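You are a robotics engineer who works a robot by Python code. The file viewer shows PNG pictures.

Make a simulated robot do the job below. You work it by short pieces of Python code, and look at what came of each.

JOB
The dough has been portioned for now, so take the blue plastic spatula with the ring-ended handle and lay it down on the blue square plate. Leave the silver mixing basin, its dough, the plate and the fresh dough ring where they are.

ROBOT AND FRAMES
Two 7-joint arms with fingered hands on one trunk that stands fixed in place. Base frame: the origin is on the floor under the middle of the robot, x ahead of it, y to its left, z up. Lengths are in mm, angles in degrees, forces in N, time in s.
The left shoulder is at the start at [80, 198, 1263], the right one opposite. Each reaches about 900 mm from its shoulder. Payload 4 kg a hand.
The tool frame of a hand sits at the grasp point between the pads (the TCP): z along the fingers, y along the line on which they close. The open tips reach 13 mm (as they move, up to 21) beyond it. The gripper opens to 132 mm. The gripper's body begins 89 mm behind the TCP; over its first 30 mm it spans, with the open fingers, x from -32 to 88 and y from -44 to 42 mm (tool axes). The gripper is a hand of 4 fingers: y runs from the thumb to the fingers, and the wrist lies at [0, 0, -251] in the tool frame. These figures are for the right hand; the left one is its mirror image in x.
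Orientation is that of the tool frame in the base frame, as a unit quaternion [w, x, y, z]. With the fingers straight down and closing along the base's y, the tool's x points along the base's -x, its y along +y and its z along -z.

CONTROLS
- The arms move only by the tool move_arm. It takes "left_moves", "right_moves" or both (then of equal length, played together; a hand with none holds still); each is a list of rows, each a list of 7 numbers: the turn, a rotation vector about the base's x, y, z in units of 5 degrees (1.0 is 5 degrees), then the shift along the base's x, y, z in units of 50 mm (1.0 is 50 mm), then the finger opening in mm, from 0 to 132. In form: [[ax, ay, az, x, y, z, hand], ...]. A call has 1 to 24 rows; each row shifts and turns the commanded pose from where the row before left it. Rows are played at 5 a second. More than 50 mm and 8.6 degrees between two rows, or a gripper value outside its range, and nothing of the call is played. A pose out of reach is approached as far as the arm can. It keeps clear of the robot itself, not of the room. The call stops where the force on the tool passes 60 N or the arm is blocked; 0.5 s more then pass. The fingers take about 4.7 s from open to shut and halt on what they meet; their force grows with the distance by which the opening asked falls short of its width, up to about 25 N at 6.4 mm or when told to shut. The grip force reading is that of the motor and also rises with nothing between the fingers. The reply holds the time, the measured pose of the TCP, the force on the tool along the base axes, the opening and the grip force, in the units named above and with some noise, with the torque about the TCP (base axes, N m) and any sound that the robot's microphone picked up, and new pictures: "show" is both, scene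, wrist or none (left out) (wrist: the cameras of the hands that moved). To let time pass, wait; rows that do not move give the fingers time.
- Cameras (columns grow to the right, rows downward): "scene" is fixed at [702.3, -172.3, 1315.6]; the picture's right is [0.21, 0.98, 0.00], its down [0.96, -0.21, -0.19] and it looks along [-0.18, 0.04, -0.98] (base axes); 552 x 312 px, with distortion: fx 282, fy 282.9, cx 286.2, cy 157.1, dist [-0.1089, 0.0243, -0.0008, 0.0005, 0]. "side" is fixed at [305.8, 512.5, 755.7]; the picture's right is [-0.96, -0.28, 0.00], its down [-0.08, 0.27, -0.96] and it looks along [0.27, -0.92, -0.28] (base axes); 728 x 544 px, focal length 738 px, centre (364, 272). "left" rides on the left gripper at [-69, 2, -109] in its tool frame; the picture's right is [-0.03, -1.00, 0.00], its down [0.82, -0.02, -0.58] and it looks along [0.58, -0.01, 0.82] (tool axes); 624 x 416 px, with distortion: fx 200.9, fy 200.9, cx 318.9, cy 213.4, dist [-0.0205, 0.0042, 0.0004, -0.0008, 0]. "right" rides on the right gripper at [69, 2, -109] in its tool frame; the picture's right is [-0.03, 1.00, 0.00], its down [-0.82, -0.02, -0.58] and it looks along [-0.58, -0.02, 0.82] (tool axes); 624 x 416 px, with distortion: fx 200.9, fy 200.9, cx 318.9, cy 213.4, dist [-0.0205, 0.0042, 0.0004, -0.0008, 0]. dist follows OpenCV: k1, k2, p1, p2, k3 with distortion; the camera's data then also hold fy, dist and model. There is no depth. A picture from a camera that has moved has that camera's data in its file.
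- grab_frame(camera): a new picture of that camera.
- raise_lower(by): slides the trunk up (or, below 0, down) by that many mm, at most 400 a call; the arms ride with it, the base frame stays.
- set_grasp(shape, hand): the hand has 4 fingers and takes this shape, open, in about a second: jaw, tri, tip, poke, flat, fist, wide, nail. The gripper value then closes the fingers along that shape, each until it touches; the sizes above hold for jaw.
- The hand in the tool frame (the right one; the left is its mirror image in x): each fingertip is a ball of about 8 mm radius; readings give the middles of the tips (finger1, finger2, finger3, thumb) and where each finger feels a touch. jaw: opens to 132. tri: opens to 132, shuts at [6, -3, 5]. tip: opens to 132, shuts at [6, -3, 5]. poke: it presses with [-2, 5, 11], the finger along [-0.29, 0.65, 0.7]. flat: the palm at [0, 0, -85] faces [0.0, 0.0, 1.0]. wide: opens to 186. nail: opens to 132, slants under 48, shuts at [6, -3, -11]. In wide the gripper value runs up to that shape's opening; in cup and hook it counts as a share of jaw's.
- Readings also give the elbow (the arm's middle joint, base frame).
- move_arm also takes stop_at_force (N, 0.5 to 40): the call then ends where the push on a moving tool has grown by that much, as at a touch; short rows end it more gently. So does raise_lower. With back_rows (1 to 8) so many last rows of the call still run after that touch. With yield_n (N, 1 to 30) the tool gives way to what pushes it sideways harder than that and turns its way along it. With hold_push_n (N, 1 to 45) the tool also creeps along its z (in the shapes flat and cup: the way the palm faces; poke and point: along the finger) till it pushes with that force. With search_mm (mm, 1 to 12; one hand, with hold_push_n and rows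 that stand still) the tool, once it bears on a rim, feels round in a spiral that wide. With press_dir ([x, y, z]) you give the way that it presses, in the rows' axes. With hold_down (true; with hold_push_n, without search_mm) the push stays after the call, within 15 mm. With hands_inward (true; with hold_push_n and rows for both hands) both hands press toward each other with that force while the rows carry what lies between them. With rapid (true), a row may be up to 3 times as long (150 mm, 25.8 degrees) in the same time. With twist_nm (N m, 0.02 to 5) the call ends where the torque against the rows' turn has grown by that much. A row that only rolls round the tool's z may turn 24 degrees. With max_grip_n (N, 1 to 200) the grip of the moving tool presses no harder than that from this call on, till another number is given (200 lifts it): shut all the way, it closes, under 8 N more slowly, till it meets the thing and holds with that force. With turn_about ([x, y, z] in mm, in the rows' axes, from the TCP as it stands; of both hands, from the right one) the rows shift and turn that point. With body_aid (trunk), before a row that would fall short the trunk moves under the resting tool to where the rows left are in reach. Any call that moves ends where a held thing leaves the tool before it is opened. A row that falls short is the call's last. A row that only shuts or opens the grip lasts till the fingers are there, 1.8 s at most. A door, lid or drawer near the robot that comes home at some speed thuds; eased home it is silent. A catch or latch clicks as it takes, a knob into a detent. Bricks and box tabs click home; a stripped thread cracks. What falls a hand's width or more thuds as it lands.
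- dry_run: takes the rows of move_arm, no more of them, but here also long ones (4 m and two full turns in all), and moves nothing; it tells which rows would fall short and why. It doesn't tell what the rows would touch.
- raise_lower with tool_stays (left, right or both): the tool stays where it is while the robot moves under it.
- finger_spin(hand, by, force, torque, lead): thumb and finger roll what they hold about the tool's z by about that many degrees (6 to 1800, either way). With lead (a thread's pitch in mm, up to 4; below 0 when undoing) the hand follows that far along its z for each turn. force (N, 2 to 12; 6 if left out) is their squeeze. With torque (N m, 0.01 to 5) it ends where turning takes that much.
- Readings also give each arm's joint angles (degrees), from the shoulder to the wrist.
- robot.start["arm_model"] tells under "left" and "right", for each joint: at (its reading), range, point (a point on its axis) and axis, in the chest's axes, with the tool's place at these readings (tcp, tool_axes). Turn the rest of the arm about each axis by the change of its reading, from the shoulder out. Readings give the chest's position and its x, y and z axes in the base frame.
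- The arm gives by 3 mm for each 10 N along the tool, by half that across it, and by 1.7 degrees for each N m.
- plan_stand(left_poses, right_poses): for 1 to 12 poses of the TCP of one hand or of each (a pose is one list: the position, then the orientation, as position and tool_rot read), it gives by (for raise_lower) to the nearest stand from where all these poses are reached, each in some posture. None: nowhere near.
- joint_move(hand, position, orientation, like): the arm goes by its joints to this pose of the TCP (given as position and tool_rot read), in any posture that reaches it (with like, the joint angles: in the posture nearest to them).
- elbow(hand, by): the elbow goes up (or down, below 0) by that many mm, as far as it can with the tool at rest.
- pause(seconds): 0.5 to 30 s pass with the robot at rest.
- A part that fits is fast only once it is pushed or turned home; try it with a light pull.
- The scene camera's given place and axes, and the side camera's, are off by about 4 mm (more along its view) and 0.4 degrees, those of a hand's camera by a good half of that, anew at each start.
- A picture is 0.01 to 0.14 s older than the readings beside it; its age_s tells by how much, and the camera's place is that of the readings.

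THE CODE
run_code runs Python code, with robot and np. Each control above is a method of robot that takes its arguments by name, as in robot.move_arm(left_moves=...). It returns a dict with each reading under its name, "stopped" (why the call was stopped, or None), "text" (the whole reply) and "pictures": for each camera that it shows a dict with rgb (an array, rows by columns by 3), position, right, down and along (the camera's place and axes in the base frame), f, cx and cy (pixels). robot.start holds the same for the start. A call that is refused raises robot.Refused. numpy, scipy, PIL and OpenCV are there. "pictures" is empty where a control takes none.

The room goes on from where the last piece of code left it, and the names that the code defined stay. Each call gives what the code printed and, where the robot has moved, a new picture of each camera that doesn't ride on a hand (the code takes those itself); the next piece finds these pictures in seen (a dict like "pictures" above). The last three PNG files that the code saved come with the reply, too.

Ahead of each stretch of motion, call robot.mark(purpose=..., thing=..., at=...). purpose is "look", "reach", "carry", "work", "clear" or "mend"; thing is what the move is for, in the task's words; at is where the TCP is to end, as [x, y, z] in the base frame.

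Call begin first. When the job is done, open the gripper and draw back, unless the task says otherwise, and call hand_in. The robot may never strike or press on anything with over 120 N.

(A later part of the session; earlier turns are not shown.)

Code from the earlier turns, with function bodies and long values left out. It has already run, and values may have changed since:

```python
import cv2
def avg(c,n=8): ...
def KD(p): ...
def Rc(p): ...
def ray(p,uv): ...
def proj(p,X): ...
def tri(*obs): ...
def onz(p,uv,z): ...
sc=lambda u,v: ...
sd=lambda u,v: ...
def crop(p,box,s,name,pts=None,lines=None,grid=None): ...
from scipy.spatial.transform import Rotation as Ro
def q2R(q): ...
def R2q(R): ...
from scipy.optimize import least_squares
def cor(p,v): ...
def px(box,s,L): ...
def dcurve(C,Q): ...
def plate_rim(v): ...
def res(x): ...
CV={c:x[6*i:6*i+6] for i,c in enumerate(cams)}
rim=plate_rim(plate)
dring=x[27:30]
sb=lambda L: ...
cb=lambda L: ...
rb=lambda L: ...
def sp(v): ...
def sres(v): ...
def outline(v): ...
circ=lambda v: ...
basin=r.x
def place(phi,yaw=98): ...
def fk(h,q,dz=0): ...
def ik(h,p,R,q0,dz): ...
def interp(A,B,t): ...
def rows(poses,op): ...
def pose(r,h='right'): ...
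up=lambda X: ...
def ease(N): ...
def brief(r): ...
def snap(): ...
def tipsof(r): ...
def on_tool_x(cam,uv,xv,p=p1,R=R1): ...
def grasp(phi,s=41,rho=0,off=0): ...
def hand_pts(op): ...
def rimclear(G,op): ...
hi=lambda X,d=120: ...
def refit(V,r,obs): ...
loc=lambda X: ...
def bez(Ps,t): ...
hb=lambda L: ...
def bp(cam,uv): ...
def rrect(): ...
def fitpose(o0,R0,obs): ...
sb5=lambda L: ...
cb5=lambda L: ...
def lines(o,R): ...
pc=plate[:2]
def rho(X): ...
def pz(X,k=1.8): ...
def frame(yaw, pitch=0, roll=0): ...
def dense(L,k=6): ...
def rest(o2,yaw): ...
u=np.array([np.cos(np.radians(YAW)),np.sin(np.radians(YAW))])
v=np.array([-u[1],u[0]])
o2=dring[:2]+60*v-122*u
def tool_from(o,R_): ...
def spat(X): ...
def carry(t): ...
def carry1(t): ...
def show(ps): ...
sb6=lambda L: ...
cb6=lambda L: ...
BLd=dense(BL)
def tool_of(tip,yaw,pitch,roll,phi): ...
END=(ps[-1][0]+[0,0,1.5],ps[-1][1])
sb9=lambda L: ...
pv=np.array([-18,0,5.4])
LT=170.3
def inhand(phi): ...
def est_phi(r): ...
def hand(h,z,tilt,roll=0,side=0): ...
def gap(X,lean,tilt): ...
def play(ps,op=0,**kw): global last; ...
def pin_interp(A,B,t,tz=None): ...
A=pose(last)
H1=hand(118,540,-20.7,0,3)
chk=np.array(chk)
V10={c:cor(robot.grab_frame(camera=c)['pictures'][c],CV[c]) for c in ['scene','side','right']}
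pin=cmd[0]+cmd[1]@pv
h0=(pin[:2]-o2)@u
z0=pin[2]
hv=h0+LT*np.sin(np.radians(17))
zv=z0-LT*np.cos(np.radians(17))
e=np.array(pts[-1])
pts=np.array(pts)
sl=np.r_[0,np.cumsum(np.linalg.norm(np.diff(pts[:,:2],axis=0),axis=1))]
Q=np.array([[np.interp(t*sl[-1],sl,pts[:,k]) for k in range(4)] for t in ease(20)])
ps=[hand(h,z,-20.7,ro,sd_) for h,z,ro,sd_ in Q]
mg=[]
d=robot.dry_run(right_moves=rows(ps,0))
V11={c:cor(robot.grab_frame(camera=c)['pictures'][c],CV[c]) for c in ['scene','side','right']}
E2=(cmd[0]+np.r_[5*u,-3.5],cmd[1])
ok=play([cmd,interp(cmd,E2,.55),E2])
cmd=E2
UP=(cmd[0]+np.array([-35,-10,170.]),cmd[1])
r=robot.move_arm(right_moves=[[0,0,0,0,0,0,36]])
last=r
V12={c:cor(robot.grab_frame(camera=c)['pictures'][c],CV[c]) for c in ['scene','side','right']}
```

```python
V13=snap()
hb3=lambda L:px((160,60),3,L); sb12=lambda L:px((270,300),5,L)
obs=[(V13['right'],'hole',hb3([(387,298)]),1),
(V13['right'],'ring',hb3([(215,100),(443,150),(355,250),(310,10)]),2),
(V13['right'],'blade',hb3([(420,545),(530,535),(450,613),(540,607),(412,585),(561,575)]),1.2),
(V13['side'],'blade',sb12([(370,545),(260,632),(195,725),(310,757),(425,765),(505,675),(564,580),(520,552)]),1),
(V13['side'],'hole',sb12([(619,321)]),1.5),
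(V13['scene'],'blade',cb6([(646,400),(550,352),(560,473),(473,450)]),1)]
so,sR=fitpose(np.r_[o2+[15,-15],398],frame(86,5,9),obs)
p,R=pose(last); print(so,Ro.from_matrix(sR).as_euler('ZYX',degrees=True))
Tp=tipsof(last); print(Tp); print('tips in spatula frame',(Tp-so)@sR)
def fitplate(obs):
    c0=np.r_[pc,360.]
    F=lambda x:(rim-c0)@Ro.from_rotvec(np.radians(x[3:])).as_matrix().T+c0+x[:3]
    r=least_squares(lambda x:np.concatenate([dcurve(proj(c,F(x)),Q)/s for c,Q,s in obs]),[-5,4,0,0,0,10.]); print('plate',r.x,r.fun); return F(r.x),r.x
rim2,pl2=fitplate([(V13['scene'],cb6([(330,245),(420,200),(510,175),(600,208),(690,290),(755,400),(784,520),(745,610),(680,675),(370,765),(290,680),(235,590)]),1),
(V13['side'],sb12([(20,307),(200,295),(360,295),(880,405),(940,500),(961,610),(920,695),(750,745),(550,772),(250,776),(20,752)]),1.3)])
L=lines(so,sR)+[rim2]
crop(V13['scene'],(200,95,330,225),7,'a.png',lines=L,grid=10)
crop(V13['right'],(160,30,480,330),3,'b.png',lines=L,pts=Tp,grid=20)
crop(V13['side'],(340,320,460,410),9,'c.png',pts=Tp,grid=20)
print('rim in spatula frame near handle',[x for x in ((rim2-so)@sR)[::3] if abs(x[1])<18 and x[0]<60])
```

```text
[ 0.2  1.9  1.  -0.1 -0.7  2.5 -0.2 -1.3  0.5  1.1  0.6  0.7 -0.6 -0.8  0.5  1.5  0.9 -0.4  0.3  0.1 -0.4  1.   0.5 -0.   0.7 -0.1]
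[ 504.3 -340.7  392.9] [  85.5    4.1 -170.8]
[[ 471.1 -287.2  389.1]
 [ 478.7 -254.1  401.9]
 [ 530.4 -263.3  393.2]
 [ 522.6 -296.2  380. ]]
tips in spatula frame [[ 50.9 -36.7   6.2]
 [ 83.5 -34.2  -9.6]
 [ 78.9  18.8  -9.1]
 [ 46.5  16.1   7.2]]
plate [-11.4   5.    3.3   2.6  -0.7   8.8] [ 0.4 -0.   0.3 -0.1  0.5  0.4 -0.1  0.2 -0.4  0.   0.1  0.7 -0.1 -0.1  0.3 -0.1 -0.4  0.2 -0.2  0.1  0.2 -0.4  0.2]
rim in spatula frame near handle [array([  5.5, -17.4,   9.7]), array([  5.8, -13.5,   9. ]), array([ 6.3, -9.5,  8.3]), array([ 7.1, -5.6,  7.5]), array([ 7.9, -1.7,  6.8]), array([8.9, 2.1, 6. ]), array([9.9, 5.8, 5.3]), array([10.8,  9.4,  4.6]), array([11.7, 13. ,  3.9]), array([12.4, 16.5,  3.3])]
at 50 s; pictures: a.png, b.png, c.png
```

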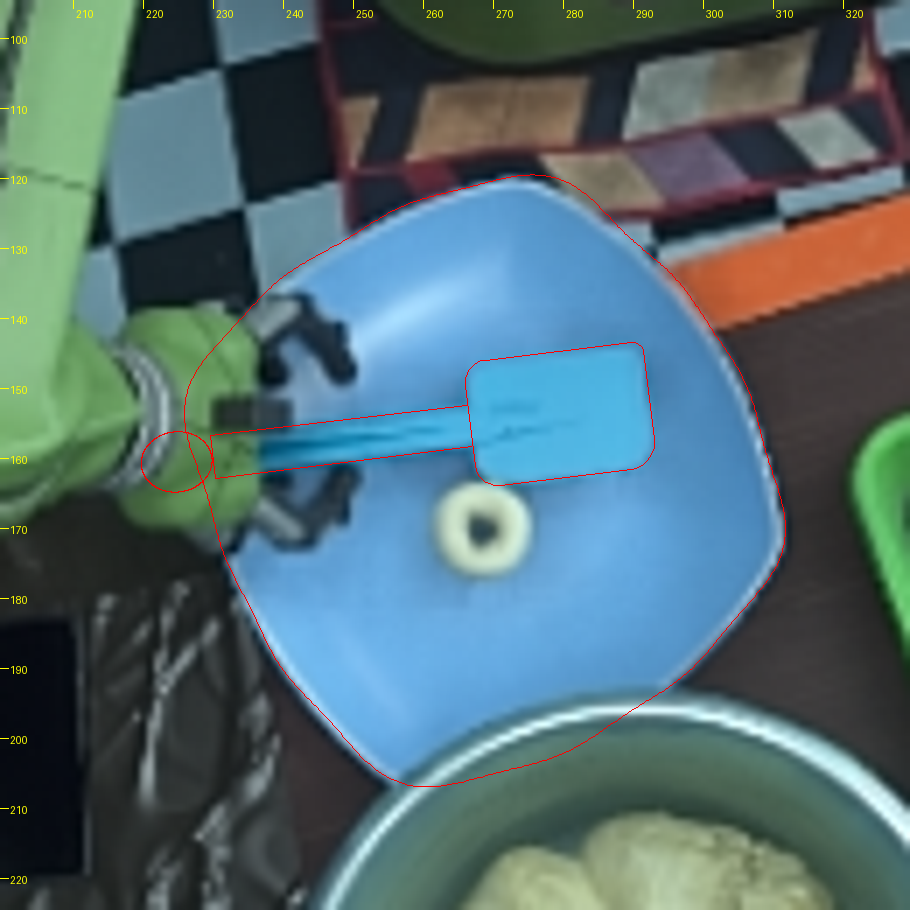

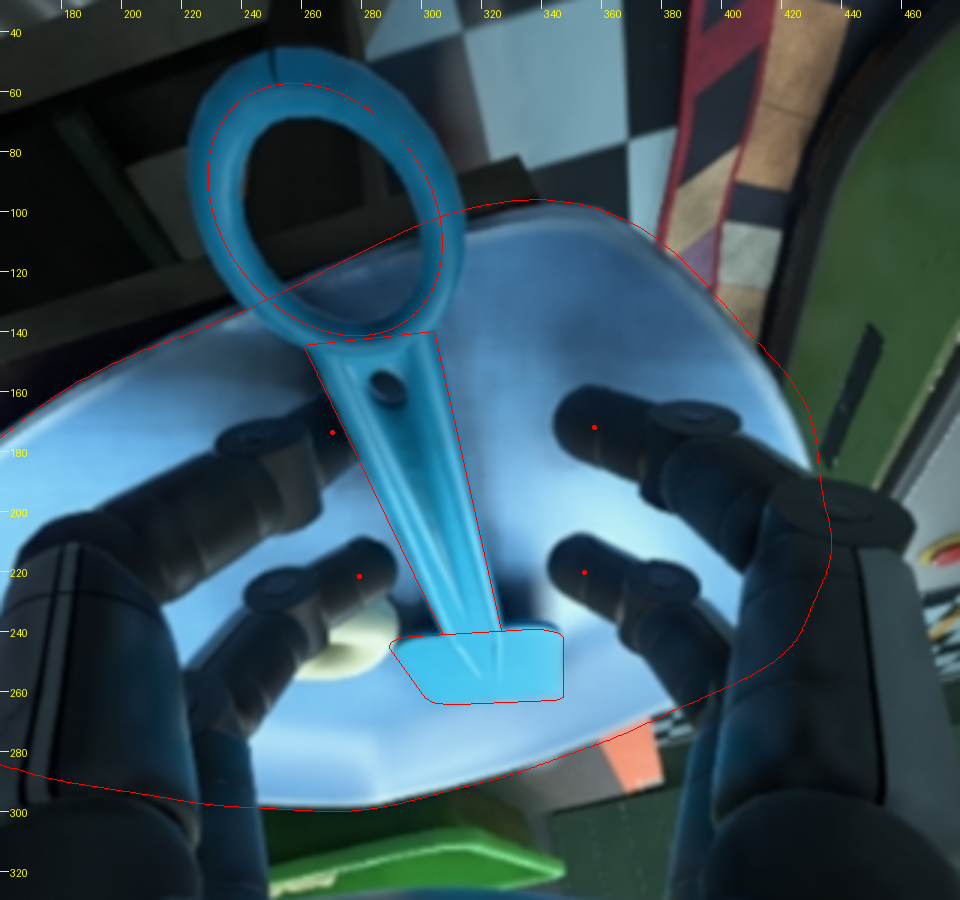

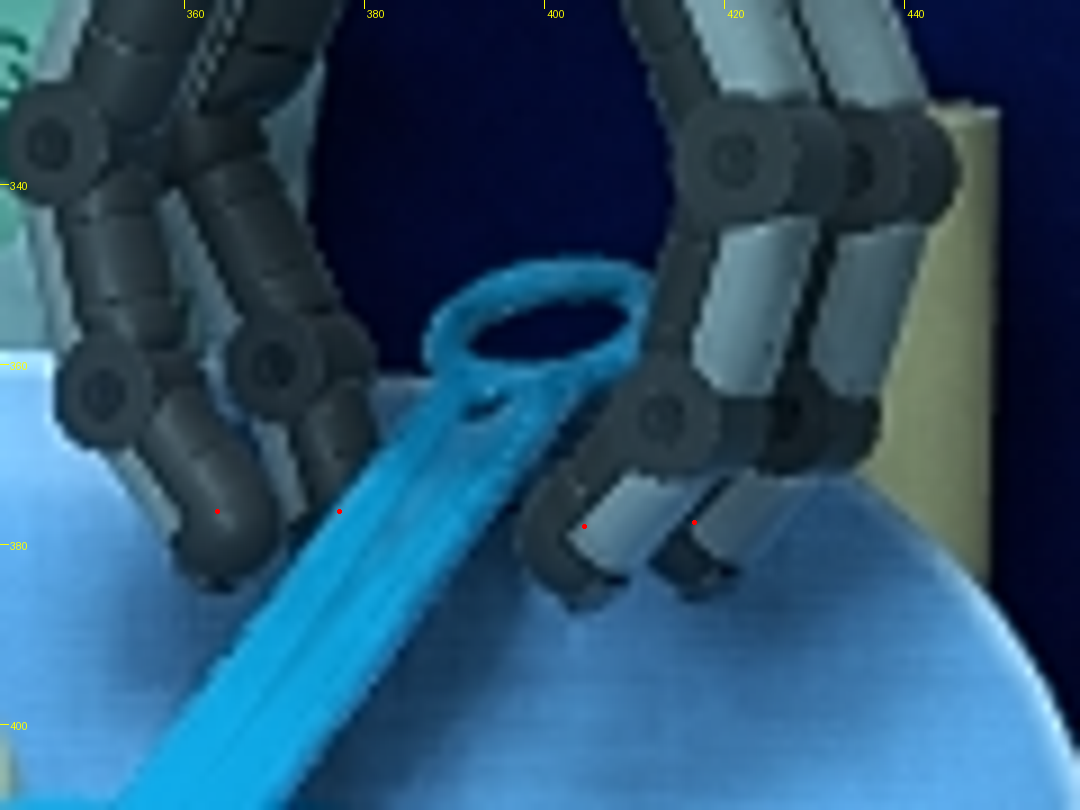

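```python
wv=np.array([sR[0,1],sR[1,1],0]); wv/=np.linalg.norm(wv)
way=[(0,1.5,0),(0.3,3.5,0),(1.2,5.5,0),(3.2,7.5,0),(6,10,0),(8.5,14,0),(9.5,21,0),(9,34,0),(6,56,2),(-2,86,6),(-16,116,11),(-33,140,16),(-46,154,19),(-52,160,20)]
ps=[cmd]+[(cmd[0]+k*wv+[0,0,z],Ro.from_euler('y',-pt,degrees=True).as_matrix()@cmd[1]) for k,z,pt in way]
op=[36]*8+[90]*6
d=robot.dry_run(right_moves=rows(ps,op)); print(d['text']); assert 'every row is in reach' in d['text']
robot.mark(purpose='clear',thing='blue plastic spatula',at=[float(x) for x in ps[-1][0]])
r=robot.move_arm(right_moves=rows(ps,op)); print(r['text']); last=r; cmd=ps[-1]
V14=snap()
crop(V14['scene'],(200,105,360,312),5,'a.png',lines=[rim,circ(basin)],pts=[dring],grid=10)
crop(V14['right'],(0,0,624,416),2,'b.png')
crop(V14['side'],(195,320,475,480),5,'c.png',grid=20)
```

```text
every row is in reach
right fingertips at the last pose, as now bent (base frame): [[423.0, -281.0, 537.0], [426.0, -249.0, 552.0], [477.0, -259.0, 561.0], [473.0, -291.0, 546.0]]
t: 53.5
left_position: [306.8, 170.3, 384.2]
left_tool_rot: [0.001, -0.173, 0.985, 0.002]
left_wrist_force: [0.8, -0.6, 0.4]
left_moment: [-0.02, -0.02, 0.0]
left_opening: 131.6
left_finger_force: 0.0
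left_shape: jaw
left_fingertips: [[-18.2, 74.0, 4.1], [18.1, 73.8, 4.7], [18.0, -73.9, 4.3], [-18.0, -74.6, 4.7]]
left_joint angles: [-7.0, -18.7, -0.5, 126.7, 127.9, 137.1, -115.0]
left_elbow: [7.9, 206.6, 574.5]
right_position: [449.1, -273.4, 554.1]
right_tool_rot: [0.218, -0.633, 0.74, 0.064]
right_wrist_force: [0.6, 0.0, -0.5]
right_moment: [0.0, -0.03, -0.05]
right_opening: 87.6
right_finger_force: 0.1
right_shape: jaw
right_fingertips: [[18.6, 52.8, 6.1], [-18.4, 53.6, 5.6], [-18.1, -53.3, 6.3], [18.3, -53.0, 5.0]]
right_joint angles: [28.7, -35.9, 87.0, 62.0, 81.2, -139.2, -136.3]
right_elbow: [128.7, -224.3, 690.2]
right joints allow a turn about the tool's z of: [10.0, -60.0]
trunk travel left (down, up): [-318.0, 522.0]
chest position: [1.3, 0.6, 906.2]
chest axes: [[1.0, 0.0, -0.001], [0.0, 1.0, 0.0003], [0.001, -0.0003, 1.0]]
at 53 s; pictures: scene, side, a.png, b.png, c.png
```

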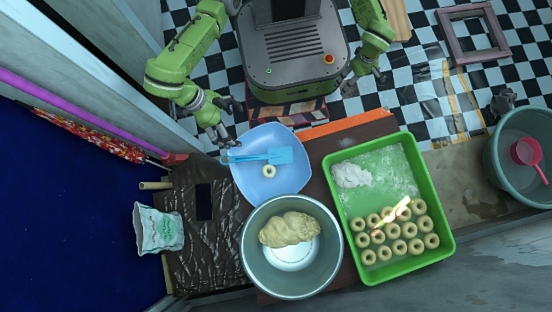

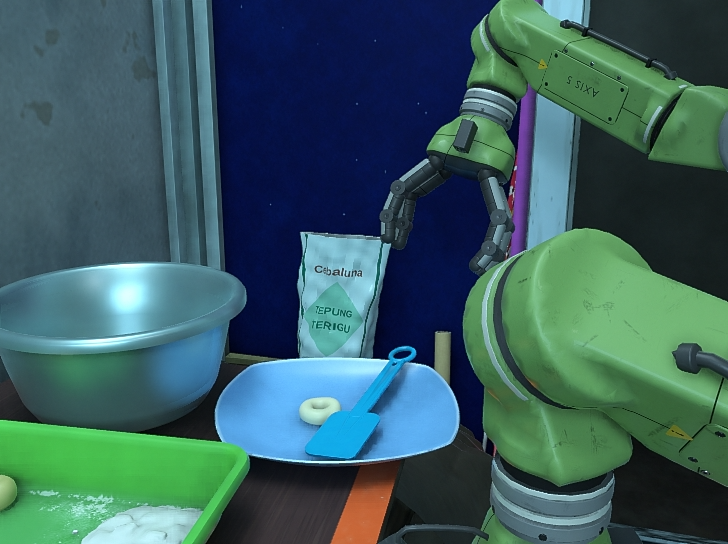

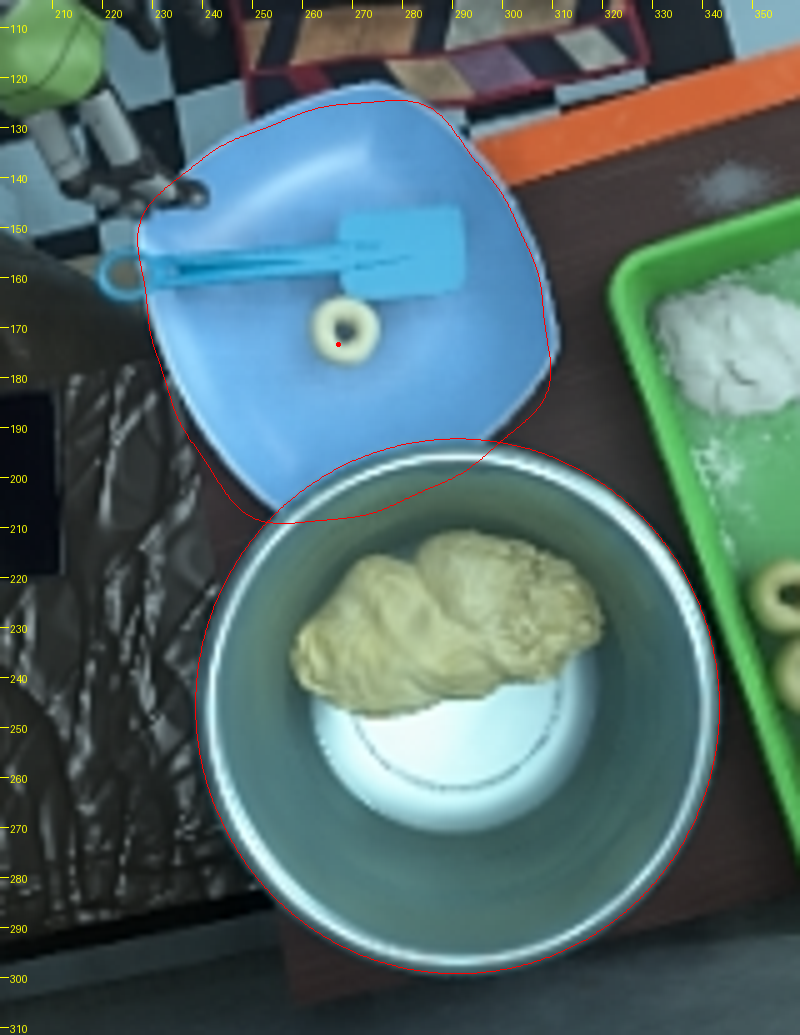

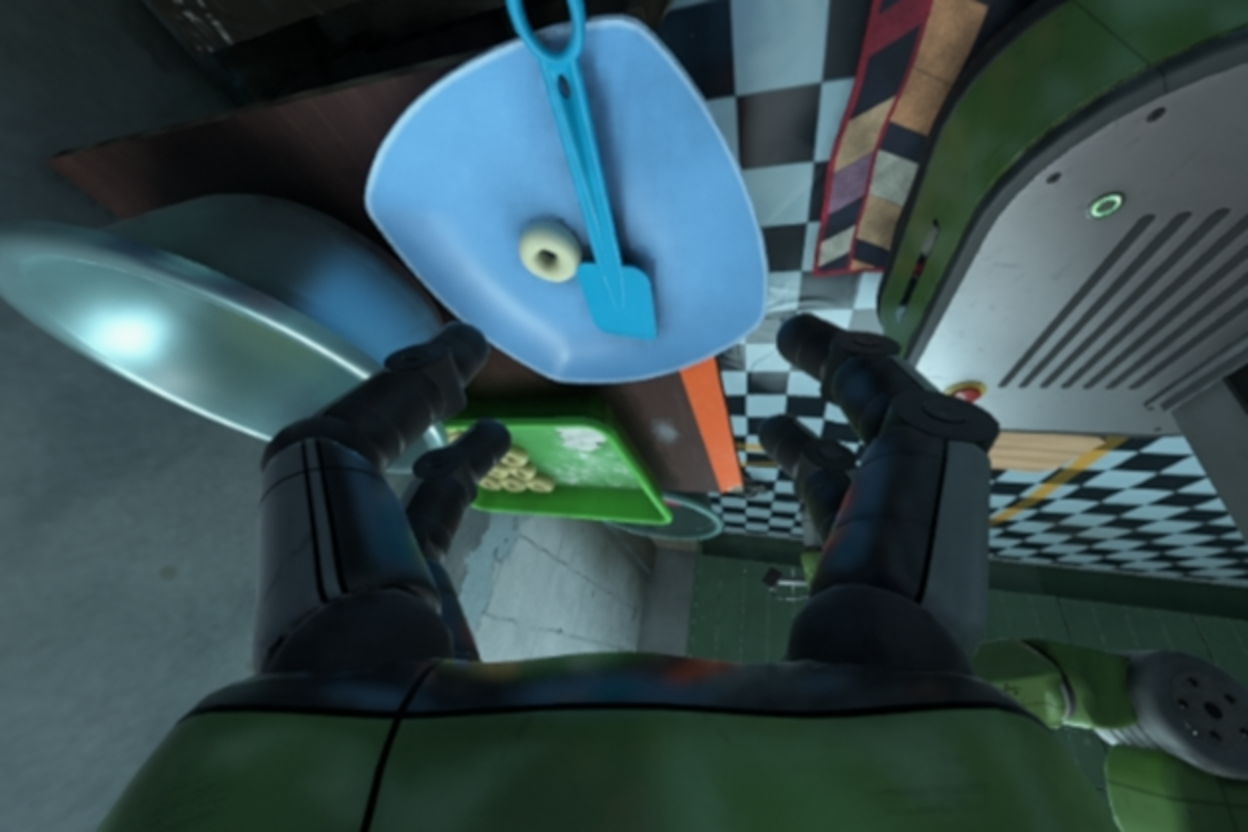

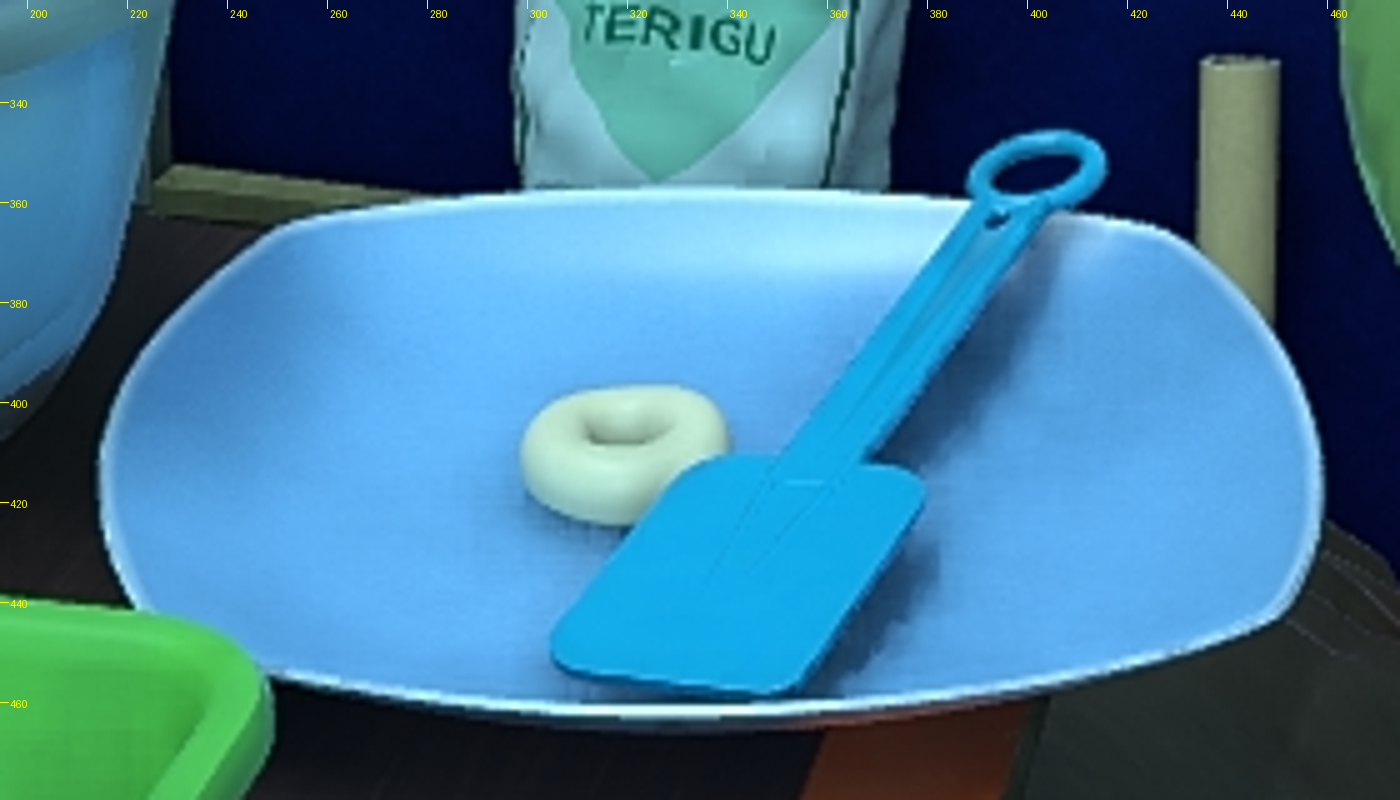

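```python
sb14=lambda L:px((195,320),5,L); cb14=lambda L:px((200,105),5,L); hb14=lambda L:px((0,0),2,L)
obs=[(V14['right'],'hole',hb14([(564,86)]),1),
(V14['right'],'blade',hb14([(583,290),(625,336),(655,305),(635,266),(590,263)]),1),
(V14['side'],'blade',sb14([(735,454),(620,537),(550,645),(660,687),(770,696),(865,592),(925,492),(885,465)]),1),
(V14['side'],'hole',sb14([(995,220)]),1.5),
(V14['side'],'ring',sb14([(978,178),(1096,160),(1050,139)]),1),
(V14['scene'],'blade',cb14([(464,245),(400,207),(410,295),(339,230)]),1)]
so,sR=fitpose(so,sR,obs); print(so,Ro.from_matrix(sR).as_euler('ZYX',degrees=True))
rim3,pl3=fitplate([(V14['scene'],cb14([(240,130),(300,100),(370,82),(440,112),(500,180),(543,260),(560,340),(530,400),(250,485),(190,400),(150,310),(138,235)]),1),
(V14['side'],sb14([(290,222),(500,193),(750,186),(930,196),(1170,230),(1280,340),(1325,480),(1270,622),(1100,672),(800,712),(550,714),(300,680),(100,470),(160,325)]),1.3)])
d2,e=tri((V14['scene'],cb14([(345,331)])[0]),(V14['side'],sb14([(625,455)])[0]),(V14['right'],hb14([(550,250)])[0])); print('dough ring',d2,e,d2-dring,'in spatula frame',(d2-so)@sR)
print('spatula middle from plate centre',(so+105*sR[:,0])[:2]-pc-pl3[:2])
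W=so+BLd@sR.T; print('blade to dough ring',(np.hypot(np.hypot(*(W[:,:2]-d2[:2]).T)-15,W[:,2]-d2[2])-9.3).min())
im=robot.grab_frame(camera='side')['pictures']['side']['rgb'].astype(float)
print('change',np.abs(cv2.GaussianBlur(im-V14['side']['rgb'],(0,0),1.5))[340:470,200:465].max())
crop(V14['right'],(240,95,345,180),9,'a.png')
```

```text
[-0.2 -0.   0.8  0.7 -1.1 -0.6  0.6  0.4 -1.5  0.7 -0.2  0.4 -0.   1.3  0.4  0.2  0.3 -0.3 -0.5  0.1  0.4  0.1  0.1  0.6]
[ 501.7 -338.8  396.7] [  83.8    6.4 -172.7]
plate [-8.7  4.3  0.4  0.1  0.1  7.9] [-0.1 -0.4  0.   0.1 -0.4 -0.  -0.2  0.8 -0.1 -0.9 -0.  -0.8  0.1  0.4  0.3  0.1  0.2 -0.8 -0.4  0.2 -0.  -0.1 -0.2 -0.3 -1.1 -0.8]
dough ring [ 565.4 -206.1  370. ] [1.0, 1.2, 1.4] [-8.2  5.1 -1.9] in spatula frame [140.9  50.    4.8]
spatula middle from plate centre [-29.8 -36.4]
blade to dough ring -0.24230954310022135
change 1.1288622670268866
at 53 s; pictures: a.png
```

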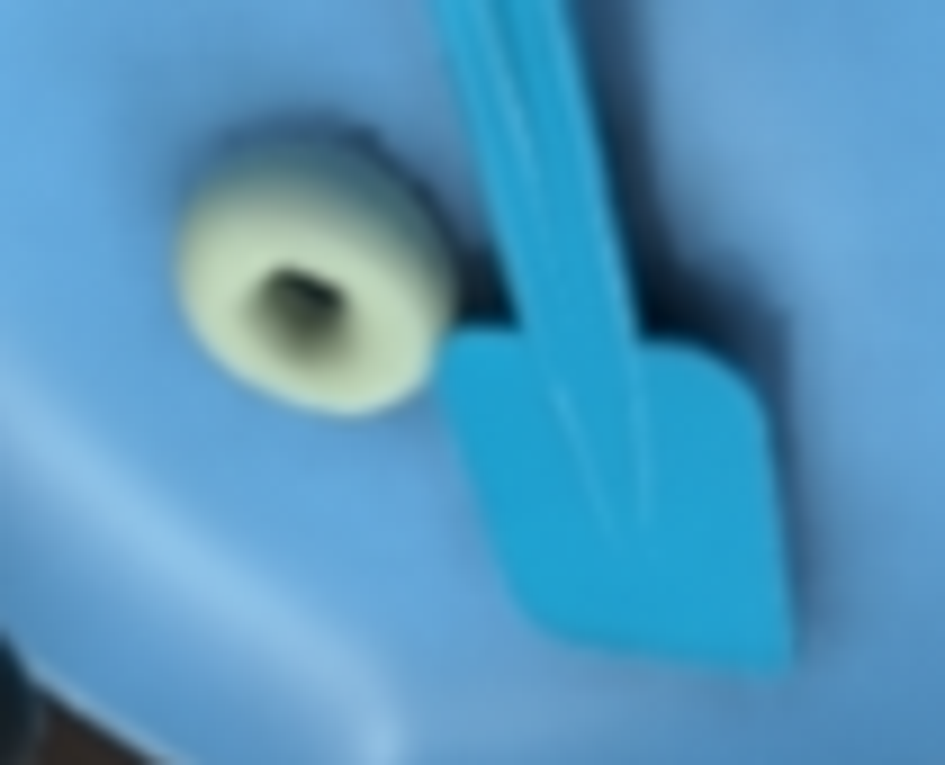

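Request:
hand_in()

```text
Handed in.
```

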